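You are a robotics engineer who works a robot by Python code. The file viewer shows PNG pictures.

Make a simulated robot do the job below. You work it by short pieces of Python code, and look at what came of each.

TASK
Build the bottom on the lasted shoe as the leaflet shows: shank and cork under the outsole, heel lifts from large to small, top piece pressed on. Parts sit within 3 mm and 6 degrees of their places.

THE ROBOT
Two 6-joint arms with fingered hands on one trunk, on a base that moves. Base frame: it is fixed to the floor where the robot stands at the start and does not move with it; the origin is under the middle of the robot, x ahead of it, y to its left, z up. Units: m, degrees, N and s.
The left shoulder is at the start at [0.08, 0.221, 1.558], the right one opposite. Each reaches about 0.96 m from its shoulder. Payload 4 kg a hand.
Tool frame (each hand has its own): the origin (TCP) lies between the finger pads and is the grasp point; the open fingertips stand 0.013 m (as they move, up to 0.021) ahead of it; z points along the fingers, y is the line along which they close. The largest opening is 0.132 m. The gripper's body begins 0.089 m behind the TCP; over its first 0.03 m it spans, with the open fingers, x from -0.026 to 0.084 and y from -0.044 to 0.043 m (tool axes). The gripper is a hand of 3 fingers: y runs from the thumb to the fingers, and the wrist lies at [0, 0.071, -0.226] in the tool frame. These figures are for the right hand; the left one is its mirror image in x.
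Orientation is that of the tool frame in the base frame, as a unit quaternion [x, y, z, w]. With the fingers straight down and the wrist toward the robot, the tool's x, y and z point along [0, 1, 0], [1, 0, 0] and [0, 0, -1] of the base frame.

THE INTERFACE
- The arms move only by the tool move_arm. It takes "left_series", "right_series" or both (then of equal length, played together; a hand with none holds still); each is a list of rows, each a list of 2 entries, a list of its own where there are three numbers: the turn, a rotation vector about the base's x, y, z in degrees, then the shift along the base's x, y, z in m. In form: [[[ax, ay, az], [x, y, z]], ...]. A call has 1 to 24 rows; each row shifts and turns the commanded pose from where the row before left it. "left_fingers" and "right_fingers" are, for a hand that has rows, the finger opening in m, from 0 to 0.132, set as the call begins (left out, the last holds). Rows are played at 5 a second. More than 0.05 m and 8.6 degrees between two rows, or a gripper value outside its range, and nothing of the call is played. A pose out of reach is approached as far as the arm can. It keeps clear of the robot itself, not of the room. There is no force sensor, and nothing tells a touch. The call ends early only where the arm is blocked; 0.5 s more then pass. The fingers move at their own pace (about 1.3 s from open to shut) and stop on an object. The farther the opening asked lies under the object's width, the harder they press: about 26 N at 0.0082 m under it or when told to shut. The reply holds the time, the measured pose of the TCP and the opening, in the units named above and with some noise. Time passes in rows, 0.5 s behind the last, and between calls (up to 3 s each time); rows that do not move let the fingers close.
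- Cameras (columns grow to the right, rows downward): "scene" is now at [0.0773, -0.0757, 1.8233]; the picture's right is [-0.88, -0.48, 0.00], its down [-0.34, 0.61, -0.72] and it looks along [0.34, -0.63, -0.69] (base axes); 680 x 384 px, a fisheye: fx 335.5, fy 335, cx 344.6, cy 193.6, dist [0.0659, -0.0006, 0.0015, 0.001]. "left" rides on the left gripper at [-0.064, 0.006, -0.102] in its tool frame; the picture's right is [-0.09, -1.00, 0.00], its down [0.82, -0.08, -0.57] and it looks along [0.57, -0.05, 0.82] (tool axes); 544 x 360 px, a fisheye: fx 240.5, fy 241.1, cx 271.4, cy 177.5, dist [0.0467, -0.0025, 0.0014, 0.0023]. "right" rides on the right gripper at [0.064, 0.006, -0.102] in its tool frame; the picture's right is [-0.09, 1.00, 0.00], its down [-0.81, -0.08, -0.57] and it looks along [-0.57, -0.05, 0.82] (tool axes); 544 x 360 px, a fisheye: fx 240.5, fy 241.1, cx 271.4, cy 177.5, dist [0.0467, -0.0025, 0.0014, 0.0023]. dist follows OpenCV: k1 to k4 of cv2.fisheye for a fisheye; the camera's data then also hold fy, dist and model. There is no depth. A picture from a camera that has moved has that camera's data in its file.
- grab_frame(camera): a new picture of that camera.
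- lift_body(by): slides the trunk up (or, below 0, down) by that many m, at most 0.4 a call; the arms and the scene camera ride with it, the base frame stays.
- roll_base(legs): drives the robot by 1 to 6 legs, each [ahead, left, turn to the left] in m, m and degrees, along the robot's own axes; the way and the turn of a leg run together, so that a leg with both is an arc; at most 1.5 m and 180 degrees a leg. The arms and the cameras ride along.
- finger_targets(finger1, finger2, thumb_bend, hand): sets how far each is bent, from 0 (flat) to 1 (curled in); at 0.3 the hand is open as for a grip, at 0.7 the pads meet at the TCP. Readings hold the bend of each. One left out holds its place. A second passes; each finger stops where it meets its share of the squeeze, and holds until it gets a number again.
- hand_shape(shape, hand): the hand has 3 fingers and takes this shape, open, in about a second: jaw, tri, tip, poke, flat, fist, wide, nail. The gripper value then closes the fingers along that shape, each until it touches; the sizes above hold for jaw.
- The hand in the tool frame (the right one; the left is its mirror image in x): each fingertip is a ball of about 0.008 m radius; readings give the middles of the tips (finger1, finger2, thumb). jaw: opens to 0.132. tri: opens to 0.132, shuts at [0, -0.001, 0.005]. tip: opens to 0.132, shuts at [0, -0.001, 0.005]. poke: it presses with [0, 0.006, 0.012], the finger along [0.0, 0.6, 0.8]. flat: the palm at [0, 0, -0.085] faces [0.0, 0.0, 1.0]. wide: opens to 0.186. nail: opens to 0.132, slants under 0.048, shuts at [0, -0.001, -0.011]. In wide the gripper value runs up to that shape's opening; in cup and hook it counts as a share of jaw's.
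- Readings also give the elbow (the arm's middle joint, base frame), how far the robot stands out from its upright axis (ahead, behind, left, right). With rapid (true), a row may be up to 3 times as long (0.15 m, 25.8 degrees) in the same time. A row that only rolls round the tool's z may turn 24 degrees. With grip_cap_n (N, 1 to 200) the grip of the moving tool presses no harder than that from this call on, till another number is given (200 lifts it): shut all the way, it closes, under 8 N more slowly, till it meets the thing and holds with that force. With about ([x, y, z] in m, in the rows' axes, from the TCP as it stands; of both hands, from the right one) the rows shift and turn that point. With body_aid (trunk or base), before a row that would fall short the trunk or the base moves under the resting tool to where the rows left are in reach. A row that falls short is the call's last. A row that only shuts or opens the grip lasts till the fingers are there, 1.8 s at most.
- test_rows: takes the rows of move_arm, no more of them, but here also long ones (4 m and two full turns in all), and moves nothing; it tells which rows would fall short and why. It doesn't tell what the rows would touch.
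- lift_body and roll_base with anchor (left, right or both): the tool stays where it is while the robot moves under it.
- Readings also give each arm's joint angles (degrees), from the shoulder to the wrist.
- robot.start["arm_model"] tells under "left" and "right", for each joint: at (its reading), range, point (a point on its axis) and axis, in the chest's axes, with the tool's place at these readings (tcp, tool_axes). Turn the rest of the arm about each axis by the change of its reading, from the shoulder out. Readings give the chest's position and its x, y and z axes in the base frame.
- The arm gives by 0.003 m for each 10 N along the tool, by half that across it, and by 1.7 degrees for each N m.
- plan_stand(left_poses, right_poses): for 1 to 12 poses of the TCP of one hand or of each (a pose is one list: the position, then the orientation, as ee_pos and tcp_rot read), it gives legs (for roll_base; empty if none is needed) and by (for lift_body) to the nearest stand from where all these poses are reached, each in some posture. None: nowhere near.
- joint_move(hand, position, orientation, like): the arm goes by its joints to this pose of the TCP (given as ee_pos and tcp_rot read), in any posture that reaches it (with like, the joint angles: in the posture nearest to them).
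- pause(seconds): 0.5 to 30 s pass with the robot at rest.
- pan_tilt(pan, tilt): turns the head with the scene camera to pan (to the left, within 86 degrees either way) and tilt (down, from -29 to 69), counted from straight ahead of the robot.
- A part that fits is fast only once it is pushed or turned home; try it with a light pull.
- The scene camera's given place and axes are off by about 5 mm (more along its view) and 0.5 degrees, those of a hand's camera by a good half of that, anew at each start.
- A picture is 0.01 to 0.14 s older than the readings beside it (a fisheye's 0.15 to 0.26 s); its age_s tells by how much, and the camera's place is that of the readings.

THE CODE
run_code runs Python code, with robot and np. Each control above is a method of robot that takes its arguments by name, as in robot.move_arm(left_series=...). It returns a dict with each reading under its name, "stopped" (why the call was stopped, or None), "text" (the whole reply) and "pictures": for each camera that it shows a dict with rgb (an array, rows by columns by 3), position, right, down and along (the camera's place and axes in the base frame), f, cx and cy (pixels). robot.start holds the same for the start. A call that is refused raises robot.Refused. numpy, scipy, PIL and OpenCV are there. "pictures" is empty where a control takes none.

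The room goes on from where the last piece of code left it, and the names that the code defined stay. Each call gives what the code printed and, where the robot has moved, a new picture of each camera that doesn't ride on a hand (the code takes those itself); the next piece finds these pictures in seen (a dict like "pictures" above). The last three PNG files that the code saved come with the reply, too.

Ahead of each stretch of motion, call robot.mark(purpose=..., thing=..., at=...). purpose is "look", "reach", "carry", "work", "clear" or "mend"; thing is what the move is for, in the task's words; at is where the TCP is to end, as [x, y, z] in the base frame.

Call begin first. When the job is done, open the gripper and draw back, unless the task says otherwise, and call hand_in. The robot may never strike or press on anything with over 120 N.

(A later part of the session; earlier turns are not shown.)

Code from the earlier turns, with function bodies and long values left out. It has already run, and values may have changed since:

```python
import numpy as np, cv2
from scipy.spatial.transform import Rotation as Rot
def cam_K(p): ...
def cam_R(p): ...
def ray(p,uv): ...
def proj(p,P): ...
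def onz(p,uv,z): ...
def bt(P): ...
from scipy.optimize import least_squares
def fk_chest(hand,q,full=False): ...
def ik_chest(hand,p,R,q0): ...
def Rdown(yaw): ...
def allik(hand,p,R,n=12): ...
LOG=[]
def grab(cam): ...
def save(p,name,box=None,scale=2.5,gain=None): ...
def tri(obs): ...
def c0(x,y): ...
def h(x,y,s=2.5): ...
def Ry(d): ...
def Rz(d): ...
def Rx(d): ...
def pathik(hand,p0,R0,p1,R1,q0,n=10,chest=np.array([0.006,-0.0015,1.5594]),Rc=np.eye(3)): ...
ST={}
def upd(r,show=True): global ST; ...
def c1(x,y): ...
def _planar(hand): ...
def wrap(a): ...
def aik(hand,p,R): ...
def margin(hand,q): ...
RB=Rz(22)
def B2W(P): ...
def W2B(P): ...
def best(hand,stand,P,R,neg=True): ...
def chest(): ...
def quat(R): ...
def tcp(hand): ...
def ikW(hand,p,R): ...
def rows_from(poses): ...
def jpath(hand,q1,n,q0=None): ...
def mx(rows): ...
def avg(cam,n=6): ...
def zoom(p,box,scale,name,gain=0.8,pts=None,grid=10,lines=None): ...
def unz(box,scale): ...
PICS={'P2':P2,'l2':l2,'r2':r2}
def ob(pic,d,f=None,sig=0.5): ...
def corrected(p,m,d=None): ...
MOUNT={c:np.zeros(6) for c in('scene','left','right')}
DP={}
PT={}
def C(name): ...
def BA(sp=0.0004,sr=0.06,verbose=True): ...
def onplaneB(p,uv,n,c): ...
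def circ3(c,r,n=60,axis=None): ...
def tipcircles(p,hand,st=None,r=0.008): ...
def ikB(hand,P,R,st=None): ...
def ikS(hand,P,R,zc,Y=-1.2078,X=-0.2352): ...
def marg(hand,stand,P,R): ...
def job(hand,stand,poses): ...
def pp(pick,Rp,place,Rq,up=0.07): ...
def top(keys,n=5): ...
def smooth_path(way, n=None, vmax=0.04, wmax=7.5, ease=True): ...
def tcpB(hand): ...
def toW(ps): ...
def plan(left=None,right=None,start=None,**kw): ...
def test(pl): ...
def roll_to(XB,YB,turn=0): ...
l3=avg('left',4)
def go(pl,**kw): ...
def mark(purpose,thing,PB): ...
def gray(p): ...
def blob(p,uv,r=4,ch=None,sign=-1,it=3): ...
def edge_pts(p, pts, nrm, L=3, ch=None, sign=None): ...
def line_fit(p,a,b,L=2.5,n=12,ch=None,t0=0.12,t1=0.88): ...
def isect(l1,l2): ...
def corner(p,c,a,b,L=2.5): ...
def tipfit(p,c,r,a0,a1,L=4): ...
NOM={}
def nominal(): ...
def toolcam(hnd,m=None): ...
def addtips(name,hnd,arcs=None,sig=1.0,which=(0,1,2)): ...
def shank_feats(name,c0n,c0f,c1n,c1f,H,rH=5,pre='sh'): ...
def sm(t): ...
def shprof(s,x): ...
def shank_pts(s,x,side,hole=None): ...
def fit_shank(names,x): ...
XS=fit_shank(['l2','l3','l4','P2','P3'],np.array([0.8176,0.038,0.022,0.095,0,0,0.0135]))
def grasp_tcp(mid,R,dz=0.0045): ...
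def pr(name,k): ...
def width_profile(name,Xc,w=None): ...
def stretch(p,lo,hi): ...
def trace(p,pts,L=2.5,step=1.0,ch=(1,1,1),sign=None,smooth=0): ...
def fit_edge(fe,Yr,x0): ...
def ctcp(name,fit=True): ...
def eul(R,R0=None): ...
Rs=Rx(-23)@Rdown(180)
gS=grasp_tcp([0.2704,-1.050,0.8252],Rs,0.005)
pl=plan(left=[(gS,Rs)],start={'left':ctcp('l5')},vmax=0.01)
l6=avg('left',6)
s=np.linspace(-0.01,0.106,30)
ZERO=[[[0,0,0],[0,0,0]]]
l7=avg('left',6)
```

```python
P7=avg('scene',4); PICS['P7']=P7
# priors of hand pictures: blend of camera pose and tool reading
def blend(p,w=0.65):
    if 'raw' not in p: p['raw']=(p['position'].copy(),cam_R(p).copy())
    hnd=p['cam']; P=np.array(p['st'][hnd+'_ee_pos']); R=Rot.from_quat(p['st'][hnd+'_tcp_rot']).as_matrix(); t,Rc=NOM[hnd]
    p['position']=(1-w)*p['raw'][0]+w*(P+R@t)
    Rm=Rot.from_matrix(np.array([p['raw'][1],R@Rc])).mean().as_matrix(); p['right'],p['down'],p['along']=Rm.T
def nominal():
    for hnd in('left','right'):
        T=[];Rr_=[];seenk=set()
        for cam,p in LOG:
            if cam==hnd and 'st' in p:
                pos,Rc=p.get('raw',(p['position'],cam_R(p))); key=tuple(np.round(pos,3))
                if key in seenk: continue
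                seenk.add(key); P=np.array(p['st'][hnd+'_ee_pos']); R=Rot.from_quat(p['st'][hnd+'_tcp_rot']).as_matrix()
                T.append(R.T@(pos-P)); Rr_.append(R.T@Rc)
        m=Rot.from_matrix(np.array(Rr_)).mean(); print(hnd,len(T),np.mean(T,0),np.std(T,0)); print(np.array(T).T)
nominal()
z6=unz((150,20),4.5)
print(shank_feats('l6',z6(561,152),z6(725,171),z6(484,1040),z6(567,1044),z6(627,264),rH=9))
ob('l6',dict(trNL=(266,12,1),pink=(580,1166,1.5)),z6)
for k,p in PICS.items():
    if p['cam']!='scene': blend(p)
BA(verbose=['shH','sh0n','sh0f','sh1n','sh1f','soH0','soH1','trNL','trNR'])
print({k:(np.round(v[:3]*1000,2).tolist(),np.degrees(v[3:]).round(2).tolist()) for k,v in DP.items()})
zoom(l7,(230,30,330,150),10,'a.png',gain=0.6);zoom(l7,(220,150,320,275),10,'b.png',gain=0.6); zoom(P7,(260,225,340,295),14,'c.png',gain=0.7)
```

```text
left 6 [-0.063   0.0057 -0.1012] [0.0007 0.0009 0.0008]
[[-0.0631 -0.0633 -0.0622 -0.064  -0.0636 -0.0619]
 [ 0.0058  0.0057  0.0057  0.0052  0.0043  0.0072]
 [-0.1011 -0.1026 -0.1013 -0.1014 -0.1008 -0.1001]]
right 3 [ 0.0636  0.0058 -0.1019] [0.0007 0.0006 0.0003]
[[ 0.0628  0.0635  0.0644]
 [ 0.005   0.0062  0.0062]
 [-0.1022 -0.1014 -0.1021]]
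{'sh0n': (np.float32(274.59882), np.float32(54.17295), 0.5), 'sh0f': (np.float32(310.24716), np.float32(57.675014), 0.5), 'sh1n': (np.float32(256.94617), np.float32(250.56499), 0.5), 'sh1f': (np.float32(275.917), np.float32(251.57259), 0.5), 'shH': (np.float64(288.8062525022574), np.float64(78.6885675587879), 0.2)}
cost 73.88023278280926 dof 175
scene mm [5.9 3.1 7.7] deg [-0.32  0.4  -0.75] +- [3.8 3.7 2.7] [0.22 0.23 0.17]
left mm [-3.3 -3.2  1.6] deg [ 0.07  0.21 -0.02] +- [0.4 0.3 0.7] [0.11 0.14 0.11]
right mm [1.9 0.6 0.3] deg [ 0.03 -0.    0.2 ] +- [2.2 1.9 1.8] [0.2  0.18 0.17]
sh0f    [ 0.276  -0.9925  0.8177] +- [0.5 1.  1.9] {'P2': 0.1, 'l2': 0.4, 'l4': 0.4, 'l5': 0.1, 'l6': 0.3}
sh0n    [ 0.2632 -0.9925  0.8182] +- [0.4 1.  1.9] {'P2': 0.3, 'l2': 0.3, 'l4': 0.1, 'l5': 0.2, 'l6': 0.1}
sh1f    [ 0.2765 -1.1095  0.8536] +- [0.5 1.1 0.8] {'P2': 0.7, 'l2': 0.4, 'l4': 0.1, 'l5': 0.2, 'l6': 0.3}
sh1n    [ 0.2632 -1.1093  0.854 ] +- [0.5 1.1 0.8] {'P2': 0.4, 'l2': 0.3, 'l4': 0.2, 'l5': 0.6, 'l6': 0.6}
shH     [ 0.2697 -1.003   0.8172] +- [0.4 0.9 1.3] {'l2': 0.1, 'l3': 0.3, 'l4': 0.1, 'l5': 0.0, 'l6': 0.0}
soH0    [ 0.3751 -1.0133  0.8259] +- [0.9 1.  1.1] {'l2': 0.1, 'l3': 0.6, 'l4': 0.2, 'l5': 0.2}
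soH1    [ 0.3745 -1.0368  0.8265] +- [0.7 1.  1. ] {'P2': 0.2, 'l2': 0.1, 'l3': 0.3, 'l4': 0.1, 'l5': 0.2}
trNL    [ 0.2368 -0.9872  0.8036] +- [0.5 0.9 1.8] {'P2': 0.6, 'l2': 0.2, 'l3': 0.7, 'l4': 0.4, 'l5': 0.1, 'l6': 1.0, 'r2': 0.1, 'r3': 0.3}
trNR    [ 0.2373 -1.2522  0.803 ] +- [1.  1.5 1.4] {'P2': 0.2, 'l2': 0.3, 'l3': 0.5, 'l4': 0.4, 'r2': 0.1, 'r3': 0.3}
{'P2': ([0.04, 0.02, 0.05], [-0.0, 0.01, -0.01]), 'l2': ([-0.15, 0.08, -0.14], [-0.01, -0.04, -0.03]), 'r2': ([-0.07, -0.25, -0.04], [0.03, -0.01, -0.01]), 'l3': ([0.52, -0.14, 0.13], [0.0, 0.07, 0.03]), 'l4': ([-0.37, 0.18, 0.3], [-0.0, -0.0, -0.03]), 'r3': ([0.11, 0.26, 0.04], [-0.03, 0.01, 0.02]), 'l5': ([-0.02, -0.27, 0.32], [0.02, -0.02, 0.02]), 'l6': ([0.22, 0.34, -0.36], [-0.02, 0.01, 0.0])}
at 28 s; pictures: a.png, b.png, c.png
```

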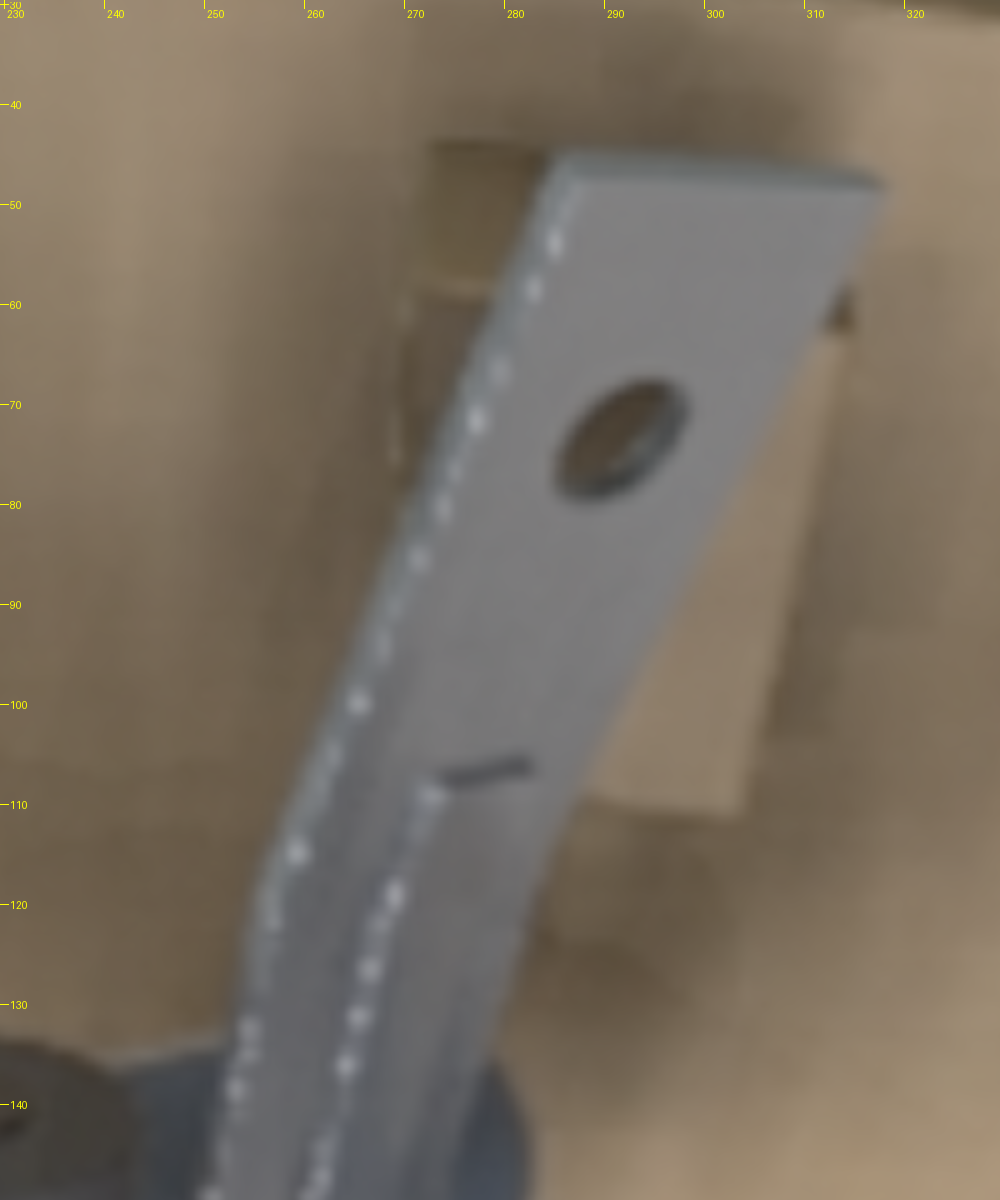

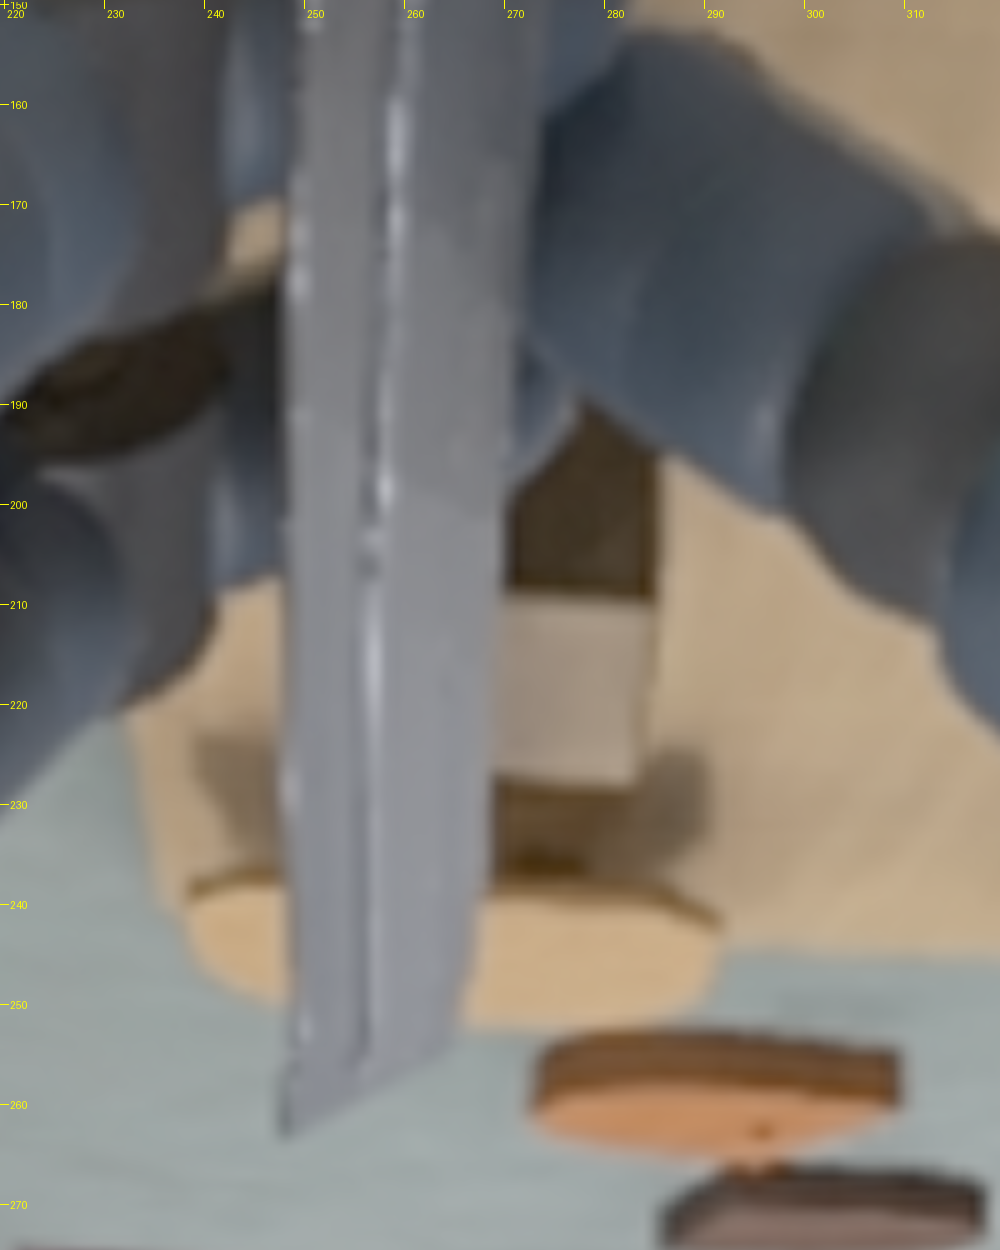

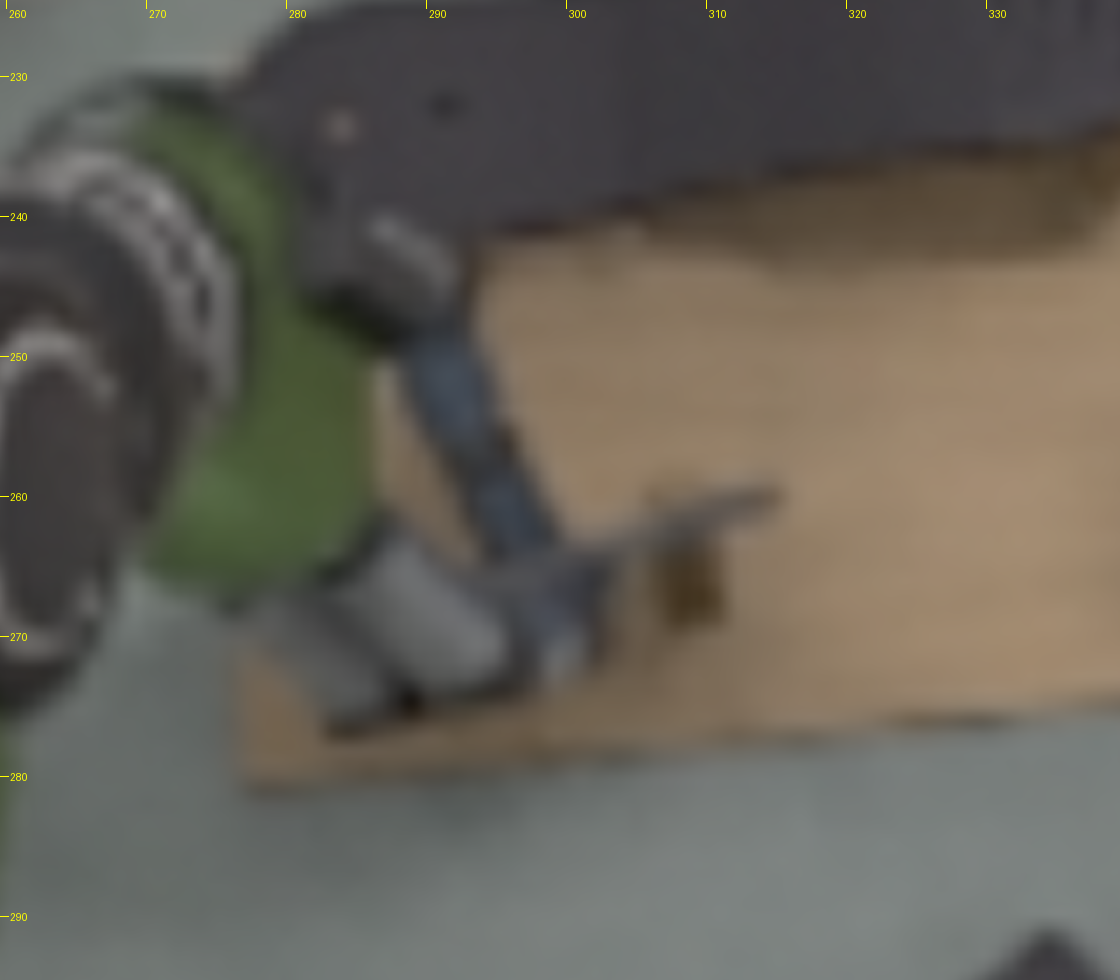

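```python
za=unz((230,30),10); zb=unz((220,150),10)
# shank model in its own frame (axes as on the tray; origin at the hole on the top face)
W_SH=0.013
def shmodel(s,side,prof): s=np.atleast_1d(s); return np.c_[np.full(len(s),side*W_SH/2),-s,prof(s)]
def mkprof(v): return lambda s: v[0]*sm((s-v[1])/v[2])
S0,S1=-0.0105,0.1064
obs7=[((0,0),za(622,440),0.3),((S0,-1),za(580,180),0.7),((S0,1),za(886,190),0.6),((S1,-1),zb(290,1130),0.8),((S1,1),zb(452,1040),0.8)]
fe7=trace(l7,[za(*a) for a in[(870,215),(800,350),(730,495),(660,640),(590,785),(540,890),(505,1000),(470,1120)]]+[zb(*a) for a in[(535,130),(518,330),(503,560),(490,780),(475,950)]],L=2,ch=None,smooth=1)
ne7=trace(l7,[za(*a) for a in[(535,190),(470,360),(405,520),(335,690),(275,840),(240,960),(215,1100)]]+[zb(*a) for a in[(288,130),(278,330),(277,560),(280,780),(287,950)]],L=2,ch=None,smooth=1)
DP['l7']=DP['l6']; l7['position']=l6['position'].copy(); 
for k in('right','down','along'): l7[k]=l6[k].copy()
from scipy.spatial import cKDTree
def cdist(uv,q):
    _,i=cKDTree(uv).query(q); i=np.clip(i,1,len(uv)-2); d=uv[i+1]-uv[i-1]; d/=np.linalg.norm(d,axis=1)[:,None]
    return d[:,0]*(q-uv[i])[:,1]-d[:,1]*(q-uv[i])[:,0]
ss=np.linspace(S0,S1,300)
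def f7(x):
    R=Rot.from_rotvec(x[3:6]).as_matrix(); T=lambda M:proj(C('l7'),B2W(M@R.T+x[:3])); prof=mkprof(x[6:9])
    res=[(T(shmodel(a[0],a[1],prof))[0]-uv)/sg for a,uv,sg in obs7]
    res+=[cdist(T(shmodel(ss,1,prof)),fe7)/1.5,cdist(T(shmodel(ss,-1,prof)-[0,0,0.0016]),ne7)/1.5,[(prof(S1)-0.0365)/0.0005]]
    return np.concatenate(res)
s7=least_squares(f7,np.r_[PT['shH']+[0,0.003,0.006],0,0.6,0,0.038,0.02,0.095],loss='soft_l1',x_scale=0.001); x=s7.x
print(x[:3],np.degrees(x[3:6]),x[6:],np.std(s7.fun),s7.fun[:10])
prof=mkprof(x[6:9]); s=np.arange(0,0.11,0.01); print(np.c_[s,prof(s)].T)
R7=Rot.from_rotvec(x[3:6]).as_matrix()
for sd in(-1,1): print(shmodel(np.array([S0,0.015,0.037,0.048,0.059,0.083,S1]),sd,prof)@R7.T+x[:3])
P,R=ctcp('l7'); print('tips',[P+R@np.array(t) for t in ST['left_fingertips']])
zoom(l7,(200,30,350,280),5,'a.png',gain=0.6,lines=[proj(C('l7'),B2W(shmodel(ss,sd,prof)@R7.T+x[:3])) for sd in(-1,1)],pts=np.vstack([fe7[::6],ne7[::6]]))
print('heel block',onplaneB(C('l7'),[za(410,280),za(855,330),za(740,815)],[0,0,1],0.8155),onplaneB(C('l7'),[za(432,145)],[0,0,1],0.8035))
print('front block',onplaneB(C('l7'),[zb(655,600),zb(637,783)],[1,0,0],0.2697+0.0075))
```

```text
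[ 0.2697 -0.9965  0.8236] [  0.9628  32.738  -14.4838] [0.0407 0.0162 0.1119] 0.2783487969200415 [ 0.4318  0.2968  1.5154 -1.0921 -0.4258  1.192  -0.3597 -0.6113  0.6001  0.0315]
[[0.     0.01   0.02   0.03   0.04   0.05   0.06   0.07   0.08   0.09   0.1   ]
 [0.     0.     0.0001 0.0017 0.0047 0.0089 0.0138 0.0192 0.0246 0.0297 0.0343]]
[[ 0.267  -0.9848  0.8265]
 [ 0.2608 -1.0095  0.8279]
 [ 0.2575 -1.0312  0.8322]
 [ 0.2571 -1.0422  0.8364]
 [ 0.2573 -1.0533  0.8414]
 [ 0.2584 -1.0777  0.8536]
 [ 0.2583 -1.1012  0.8637]]
[[ 0.2775 -0.9879  0.8195]
 [ 0.2714 -1.0126  0.8209]
 [ 0.268  -1.0342  0.8252]
 [ 0.2677 -1.0452  0.8294]
 [ 0.2678 -1.0563  0.8345]
 [ 0.2689 -1.0807  0.8466]
 [ 0.2689 -1.1043  0.8567]]
tips [array([ 0.2632, -1.0372,  0.8228]), array([ 0.2644, -1.0606,  0.8318]), array([ 0.2736, -1.0475,  0.8291])]
heel block [[ 0.262  -0.9955  0.8155]
 [ 0.2785 -0.9955  0.8155]
 [ 0.2787 -1.0204  0.8155]] [[ 0.2624 -0.9959  0.8035]]
front block [[ 0.2772 -1.0715  0.8394]
 [ 0.2772 -1.0786  0.8477]]
at 28 s; pictures: a.png
```

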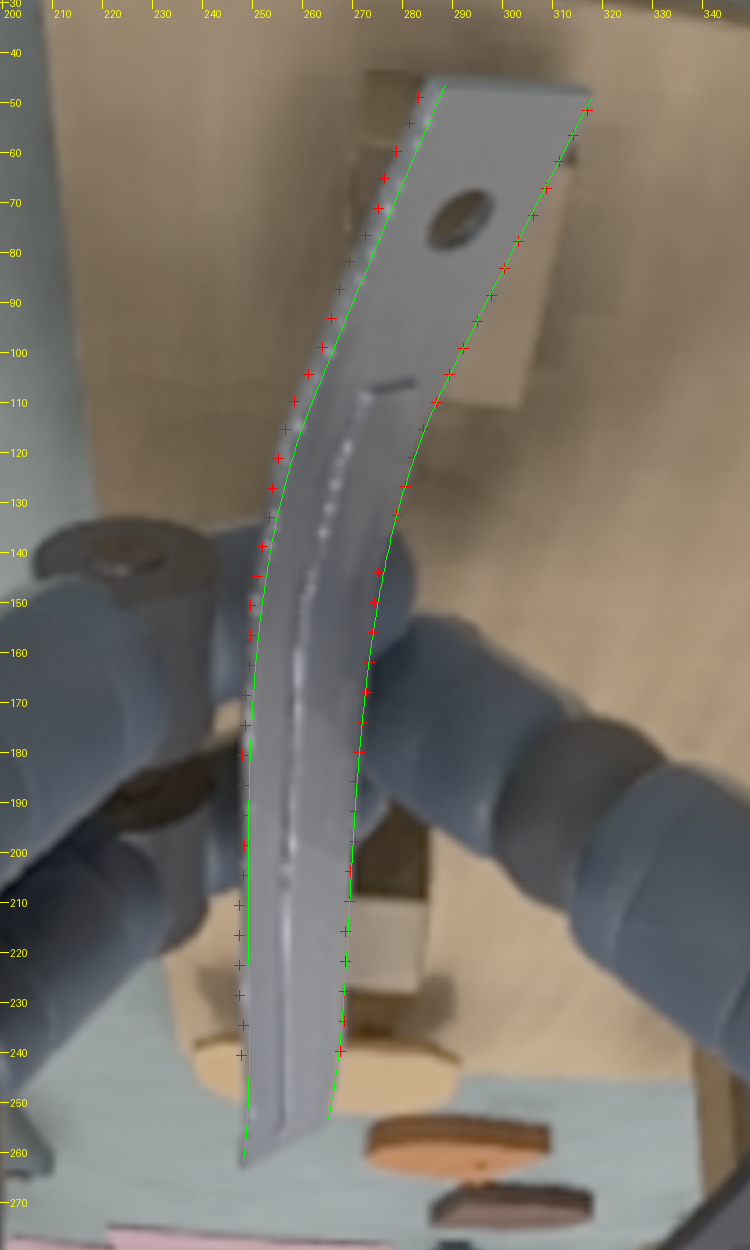

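```python
q=addtips('l3','left',[(-100,20),(-90,10),(170,300)],sig=1.0)
q2=addtips('l2','left',[(-100,20),(-90,10),(170,300)],sig=1.0)
zoom(l3,(100,105,440,205),5,'a.png',gain=0.55,pts=q,lines=[proj(toolcam('left'),circ3(np.array(t),0.008,axis=np.array(t)-toolcam('left')['position'])) for t in l3['st']['left_fingertips']])
tc=toolcam('left')
zoom(l7,(190,115,360,235),9,'b.png',gain=0.5,lines=[proj(tc,circ3(np.array(t),0.008,axis=np.array(t)-tc['position'])) for t in l7['st']['left_fingertips']])
zoom(l6,(190,115,360,235),9,'c.png',gain=0.5,lines=[proj(tc,circ3(np.array(t),0.008,axis=np.array(t)-tc['position'])) for t in l6['st']['left_fingertips']])
```

```text
l3 0 [-0.012   0.0744  0.0045] [134.2184 138.7342] [0.3718 2.4029] 16.1 15.4
l3 1 [0.0119 0.0735 0.0045] [142.7045 173.6118] [-0.9048 -1.2118] 14.1 14.1
l3 2 [-0.0004 -0.0746  0.0041] [406.7398 177.2787] [ 1.3662 -0.1617] 15.1 13.8
l2 0 [-0.012   0.0744  0.0045] [135.8504 135.9545] [ 2.0038 -0.3768] 14.9 15.4
l2 1 [0.0119 0.0735 0.0045] [143.1143 173.7731] [-0.495  -1.0505] 13.7 14.1
l2 2 [-0.0004 -0.0746  0.0041] [406.7687 177.3636] [ 1.3951 -0.0768] 15.1 13.8
at 28 s; pictures: a.png, b.png, c.png
```

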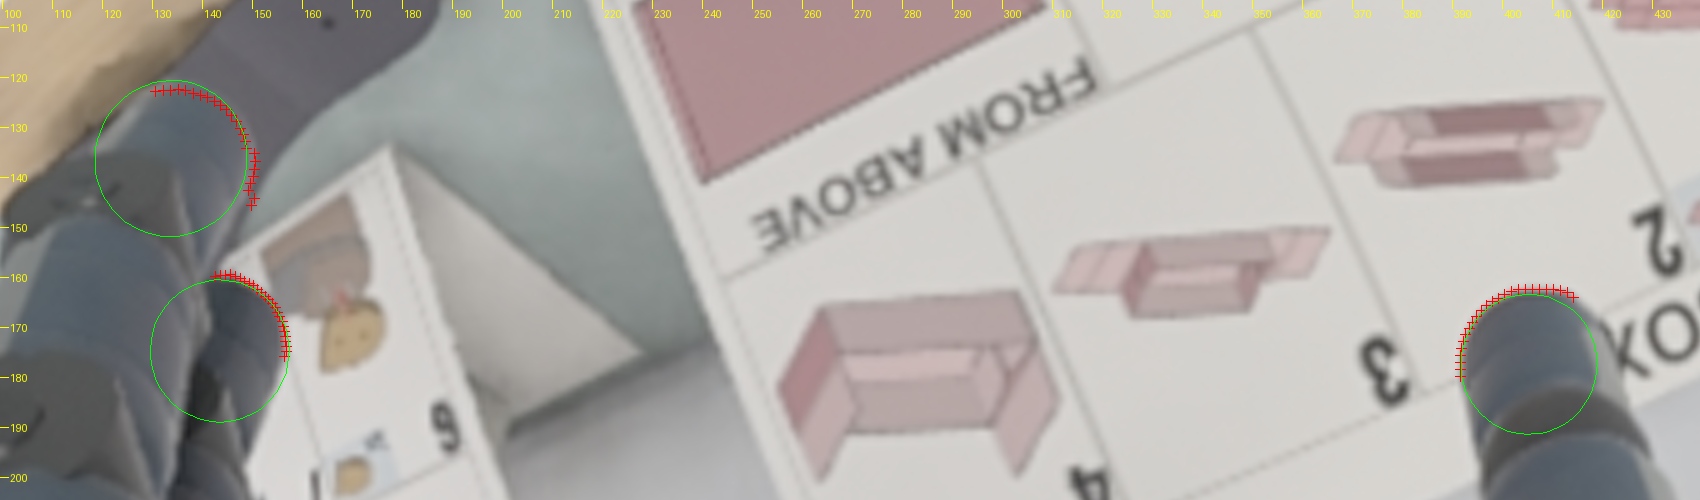

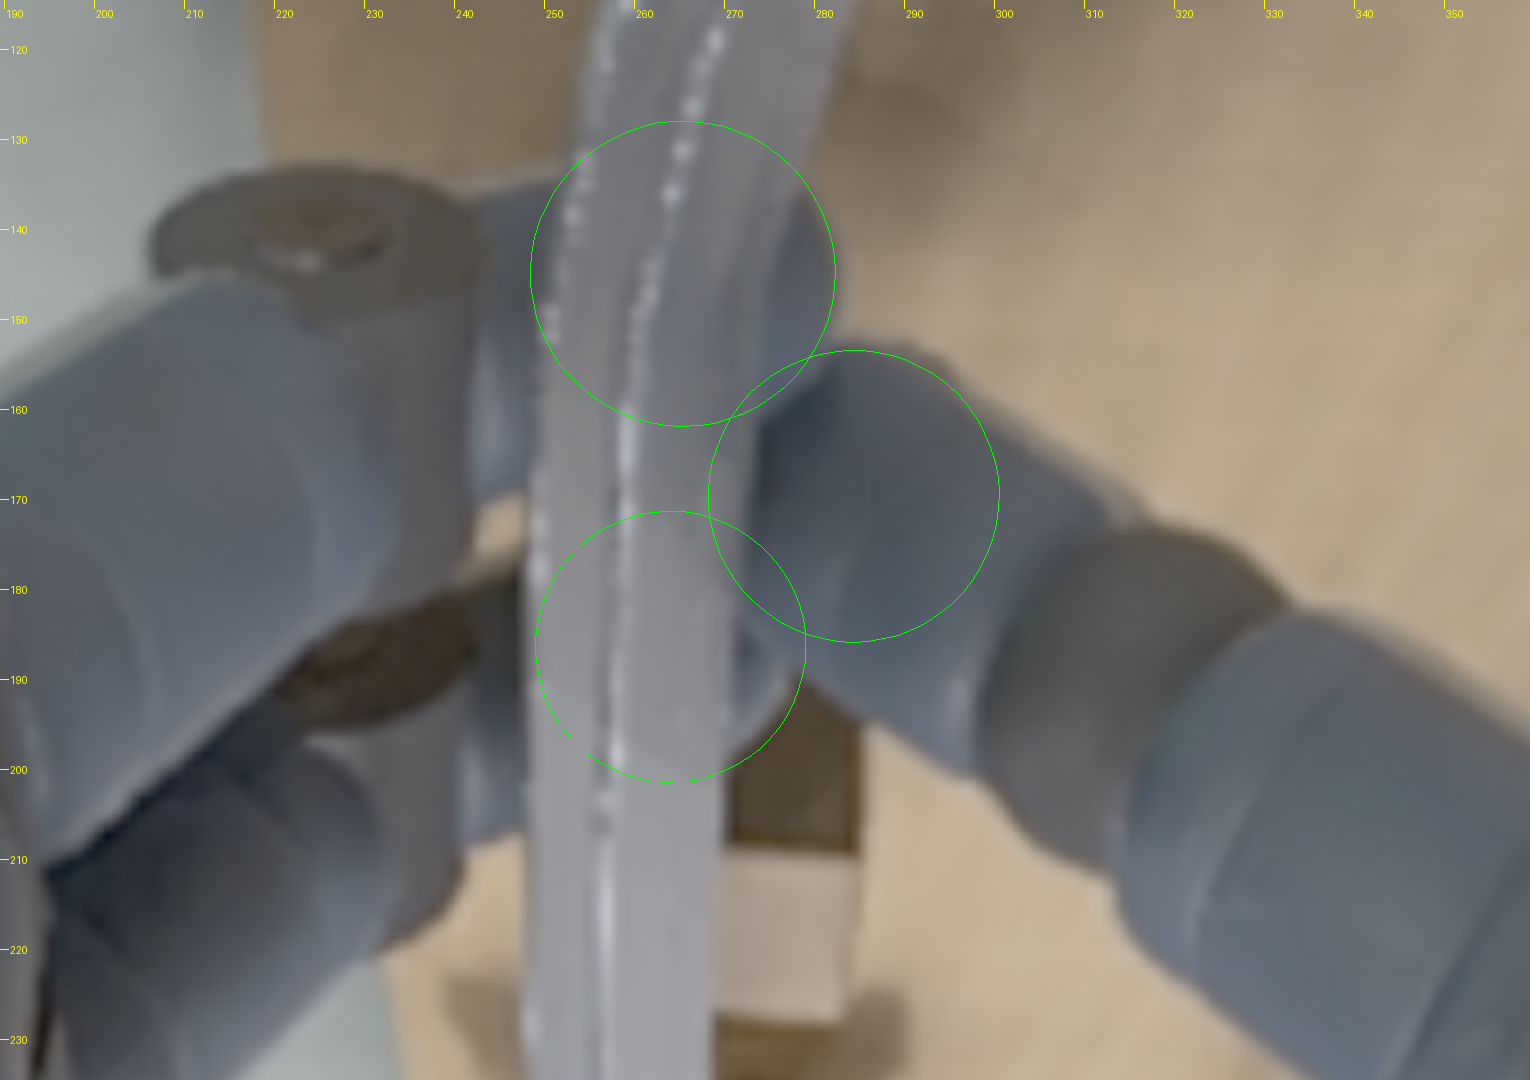

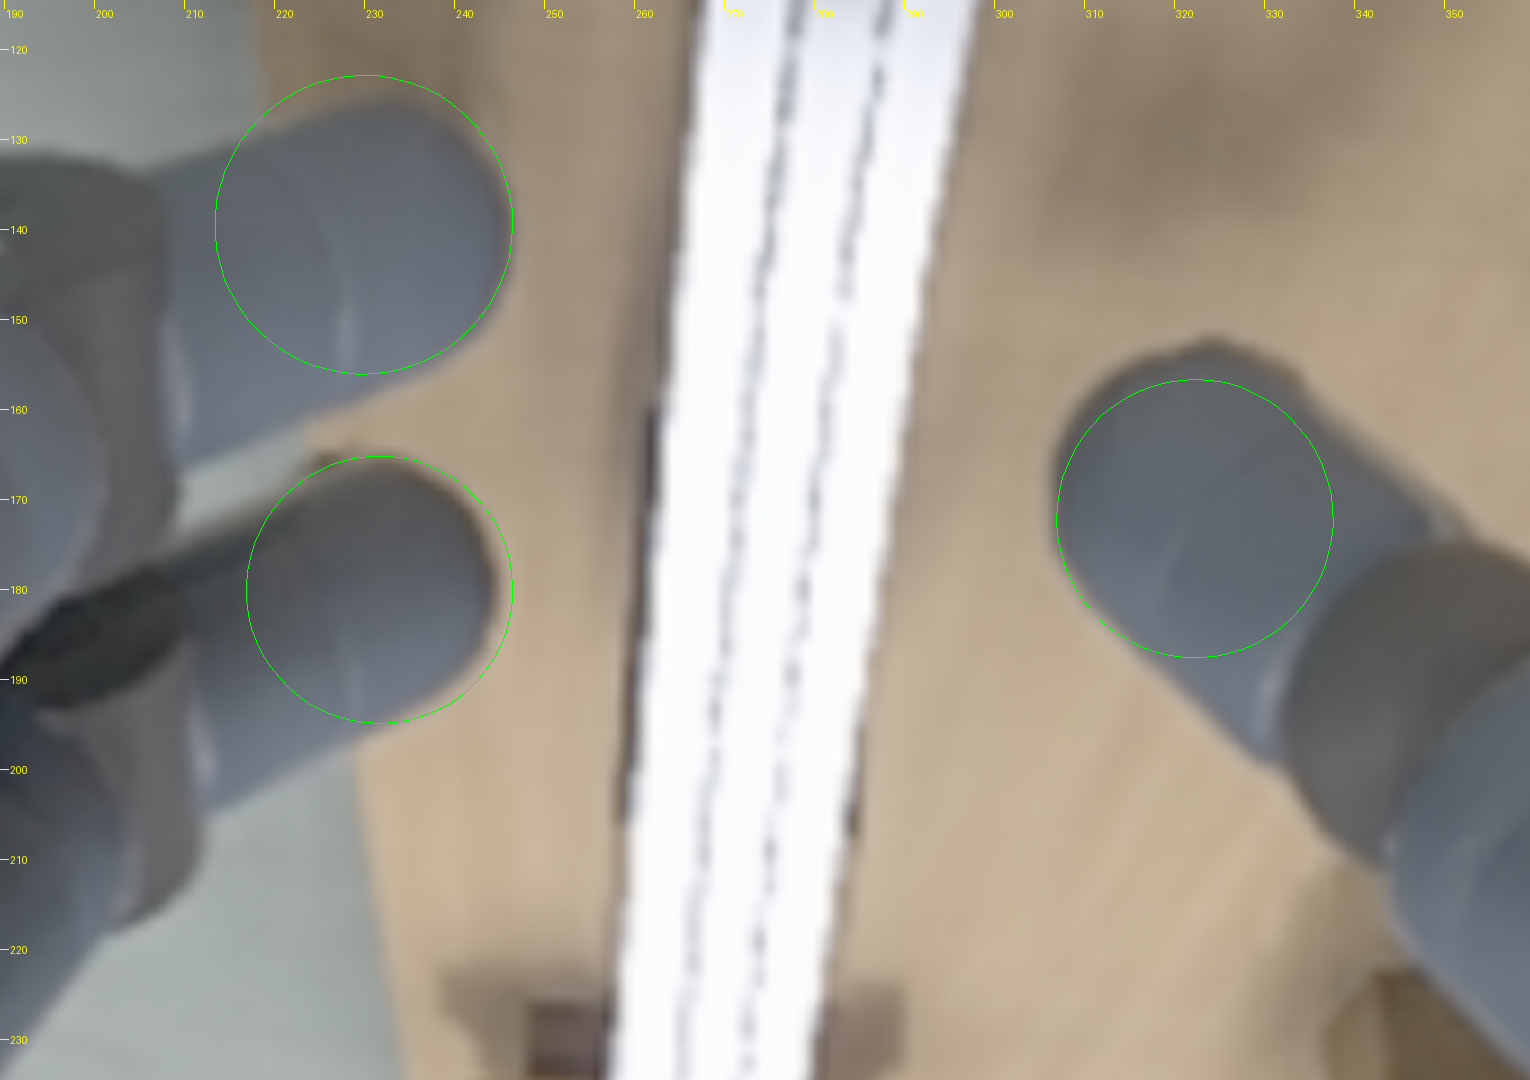

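```python
def step(hand,d,rot=(0,0,0),n=1,hold=0):
    rows=[[(RB@np.array(rot,float)/n).tolist(),(B2W(d)/n).tolist()] for _ in range(n)]+ZERO*hold
    return {hand+'_series':rows}
def pic(hand,name,n=6):
    p=avg(hand,n); PICS[name]=p
    if hand!='scene': blend(p)
    return p
mark('mend','shank',[0.2745,-1.050,0.822])
a=step('left',[0.0045,-0.001,-0.0015],(0,0,3),n=2); b=step('left',[0,-0.002,-0.006],n=3)
r=go({'left_series':a['left_series']+b['left_series']})
l8=pic('left','l8'); zoom(l8,(190,20,370,290),5,'a.png',gain=0.6,grid=20)
```

```text
stopped: None | t 29.5 | base [0.2073, -1.106, 22.7] | chest [0.2097, -1.1114, 1.44]
  left [0.6481, -0.8725, 0.8239] [0.826, -0.527, 0.169, 0.108] w 0.0001 q [-13.8, -4.5, 0.0, 95.5, 8.9, -46.5, -158.8]
  right [0.6457, -1.6811, 1.0999] [-0.003, 1.0, -0.002, 0.002] w 0.1321 q [72.4, 20.3, 0.0, 116.6, -25.1, -102.5, -153.1]
  B left [ 0.2741 -1.0518  0.8239] [[-0.0121, 0.0029, 0.0045], [0.0121, 0.0039, 0.005], [0.0, -0.0034, 0.0029]]
at 30 s; pictures: scene, a.png
```

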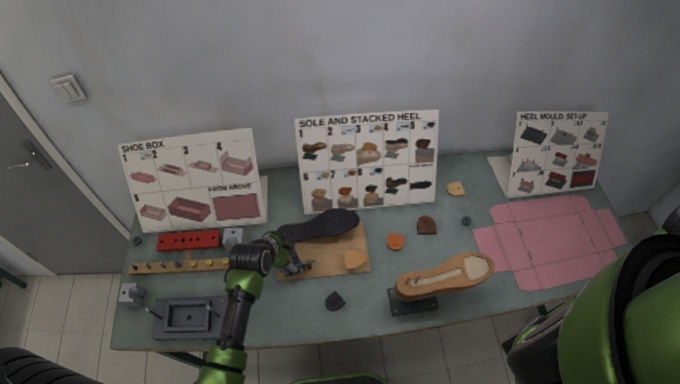

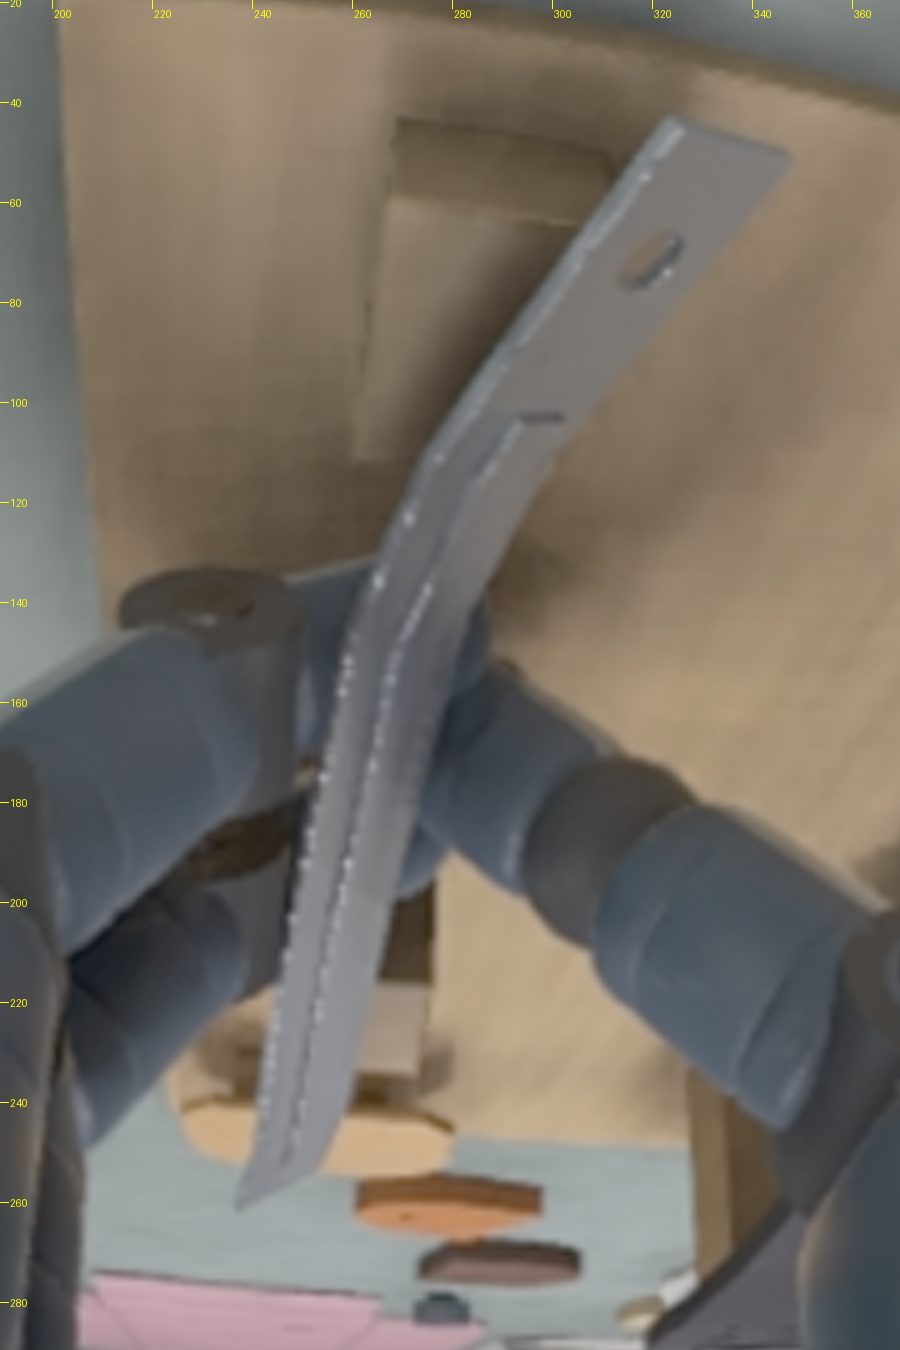

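```python
PROF=mkprof([0.0407,0.0162,0.1119])
z8=unz((190,20),5)
def pnp_static(name,d,f=None,sig=0.7):
    ob(name,d,f,sig)
def fit_shank_pose(name,obs,fe_,ne_,x0,free_prof=False,th=0.0016):
    def f(x):
        R=Rot.from_rotvec(x[3:6]).as_matrix(); T=lambda M:proj(C(name),B2W(M@R.T+x[:3])); prof=PROF
        res=[(T(shmodel(a[0],a[1],prof))[0]-uv)/sg for a,uv,sg in obs]
        if fe_ is not None: res+=[cdist(T(shmodel(ss,1,prof)),fe_)/1.5]
        if ne_ is not None: res+=[cdist(T(shmodel(ss,-1,prof)-[0,0,th]),ne_)/1.5]
        return np.concatenate(res)
    s=least_squares(f,x0,loss='soft_l1',x_scale=0.001); x=s.x; sd=np.sqrt(np.diag(np.linalg.inv(s.jac.T@s.jac)))
    print(x[:3],np.degrees(x[3:6]),'rms',np.std(s.fun).round(2),'sd',sd[:3],np.degrees(sd[3:])); return x
fe8=trace(l8,[z8(*a) for a in[(780,180),(700,270),(620,360),(545,465),(480,590),(440,710),(410,830),(385,940),(360,1050),(335,1140)]],L=2.5,ch=None,smooth=1)
ne8=trace(l8,[z8(*a) for a in[(650,140),(570,250),(490,360),(420,460),(370,570),(330,700),(300,840),(277,980),(255,1110)]],L=2.5,ch=None,smooth=1)
x8=fit_shank_pose('l8',[((0,0),z8(651,261),0.4),((S0,-1),z8(682,125),0.8),((S0,1),z8(795,160),0.7),((S1,-1),z8(240,1208),0.8),((S1,1),z8(320,1168),0.8)],fe8,ne8,s7.x[:6])
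R8=Rot.from_rotvec(x8[3:6]).as_matrix()
for sd in(-1,1): print(shmodel(np.array([S0,0,0.015,0.037,0.048,0.059,0.078,S1]),sd,PROF)@R8.T+x8[:3])
P,R=ctcp('l8'); print('tips',[P+R@np.array(t) for t in ST['left_fingertips']],ST['left_bend'],eul(R))
hb=np.array([[0.262,-0.9955,0.8155],[0.2786,-0.9955,0.8155],[0.2786,-1.0204,0.8155],[0.262,-1.0204,0.8155],[0.262,-0.9955,0.8155]])
fb=np.array([[0.262,-1.077,0.8367],[0.2786,-1.077,0.8367],[0.2786,-1.089,0.843],[0.262,-1.089,0.843],[0.262,-1.077,0.8367]])
zoom(l8,(190,20,370,290),5,'a.png',gain=0.6,grid=20,lines=[proj(C('l8'),B2W(shmodel(ss,sd,PROF)@R8.T+x8[:3])) for sd in(-1,1)]+[proj(C('l8'),B2W(b_)) for b_ in(hb,fb)])
P8=pic('scene','P8',4); zoom(P8,(260,225,340,295),14,'c.png',gain=0.7,lines=[proj(C('P8'),B2W(shmodel(ss,sd,PROF)@R8.T+x8[:3])) for sd in(-1,1)])
```

```text
[ 0.281  -0.9982  0.8152] [  0.9971  33.1896 -21.0556] rms 0.36 sd [0.0002 0.0005 0.0009] [0.4684 0.5001 0.2885]
[[ 0.2796 -0.9862  0.8178]
 [ 0.2759 -0.996   0.8187]
 [ 0.2708 -1.01    0.82  ]
 [ 0.2652 -1.031   0.825 ]
 [ 0.2637 -1.0418  0.8296]
 [ 0.2627 -1.0527  0.835 ]
 [ 0.2616 -1.0717  0.8452]
 [ 0.2588 -1.0998  0.8587]]
[[ 0.2896 -0.9905  0.8108]
 [ 0.286  -1.0003  0.8117]
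 [ 0.2808 -1.0144  0.813 ]
 [ 0.2752 -1.0354  0.818 ]
 [ 0.2737 -1.0462  0.8226]
 [ 0.2728 -1.0571  0.828 ]
 [ 0.2717 -1.0761  0.8382]
 [ 0.2689 -1.1042  0.8517]]
tips [array([ 0.2705, -1.0417,  0.8151]), array([ 0.2706, -1.0642,  0.8242]), array([ 0.2773, -1.0518,  0.8214])] [0.72, 0.72, 0.7] [-23.16  -0.58   2.89]
at 30 s; pictures: a.png, c.png
```

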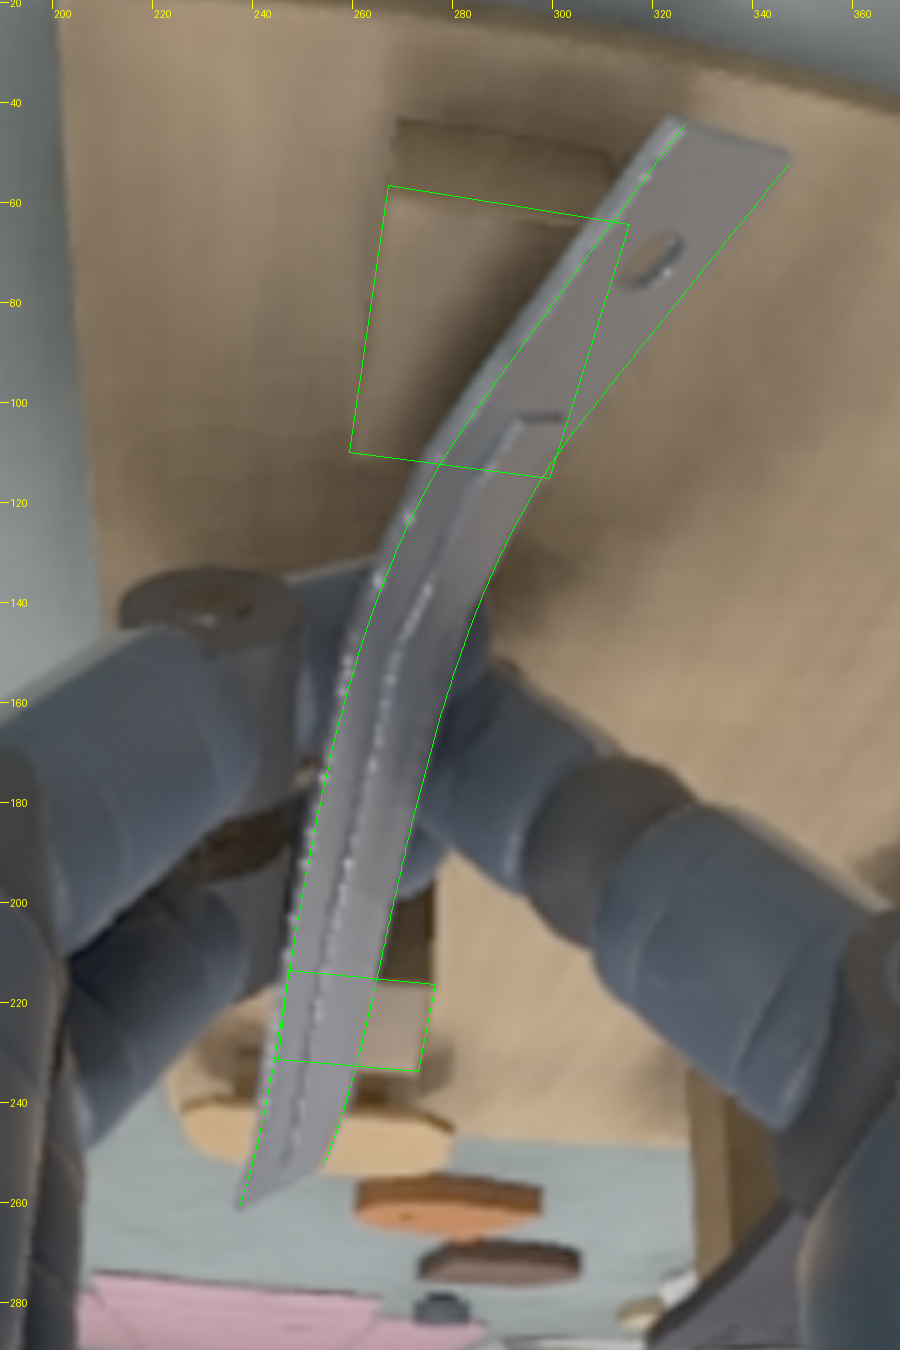

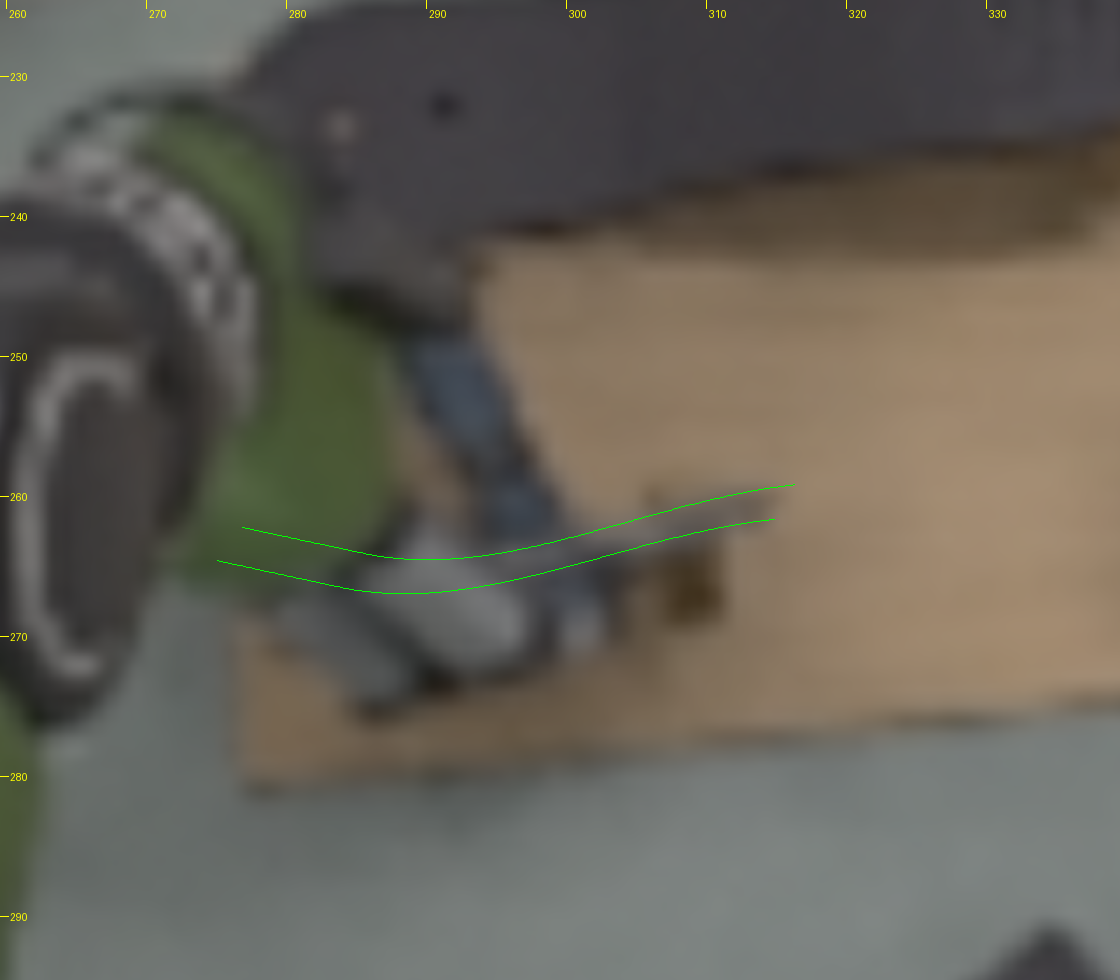

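```python
r=go(dict(left_series=ZERO),left_fingers=0.004)
l9=pic('left','l9'); print(ST['left_bend'])
zoom(l9,(190,20,370,290),5,'a.png',gain=0.6,grid=20,lines=[proj(C('l9'),B2W(b_)) for b_ in(hb,fb)])
```

```text
stopped: None | t 30.8 | base [0.2074, -1.106, 22.7] | chest [0.2107, -1.1097, 1.4402]
  left [0.6483, -0.8708, 0.825] [0.825, -0.528, 0.17, 0.106] w 0.0046 q [-13.9, -4.4, 0.0, 95.4, 8.8, -46.2, -158.8]
  right [0.6462, -1.681, 1.0999] [-0.003, 1.0, -0.002, 0.002] w 0.1321 q [72.4, 20.3, 0.0, 116.6, -25.1, -102.6, -153.1]
  B left [ 0.2749 -1.0502  0.825 ] [[-0.0115, 0.0066, 0.0033], [0.0119, 0.0102, 0.0051], [0.0, -0.012, 0.0047]]
[0.71, 0.69, 0.68]
at 31 s; pictures: scene, a.png
```

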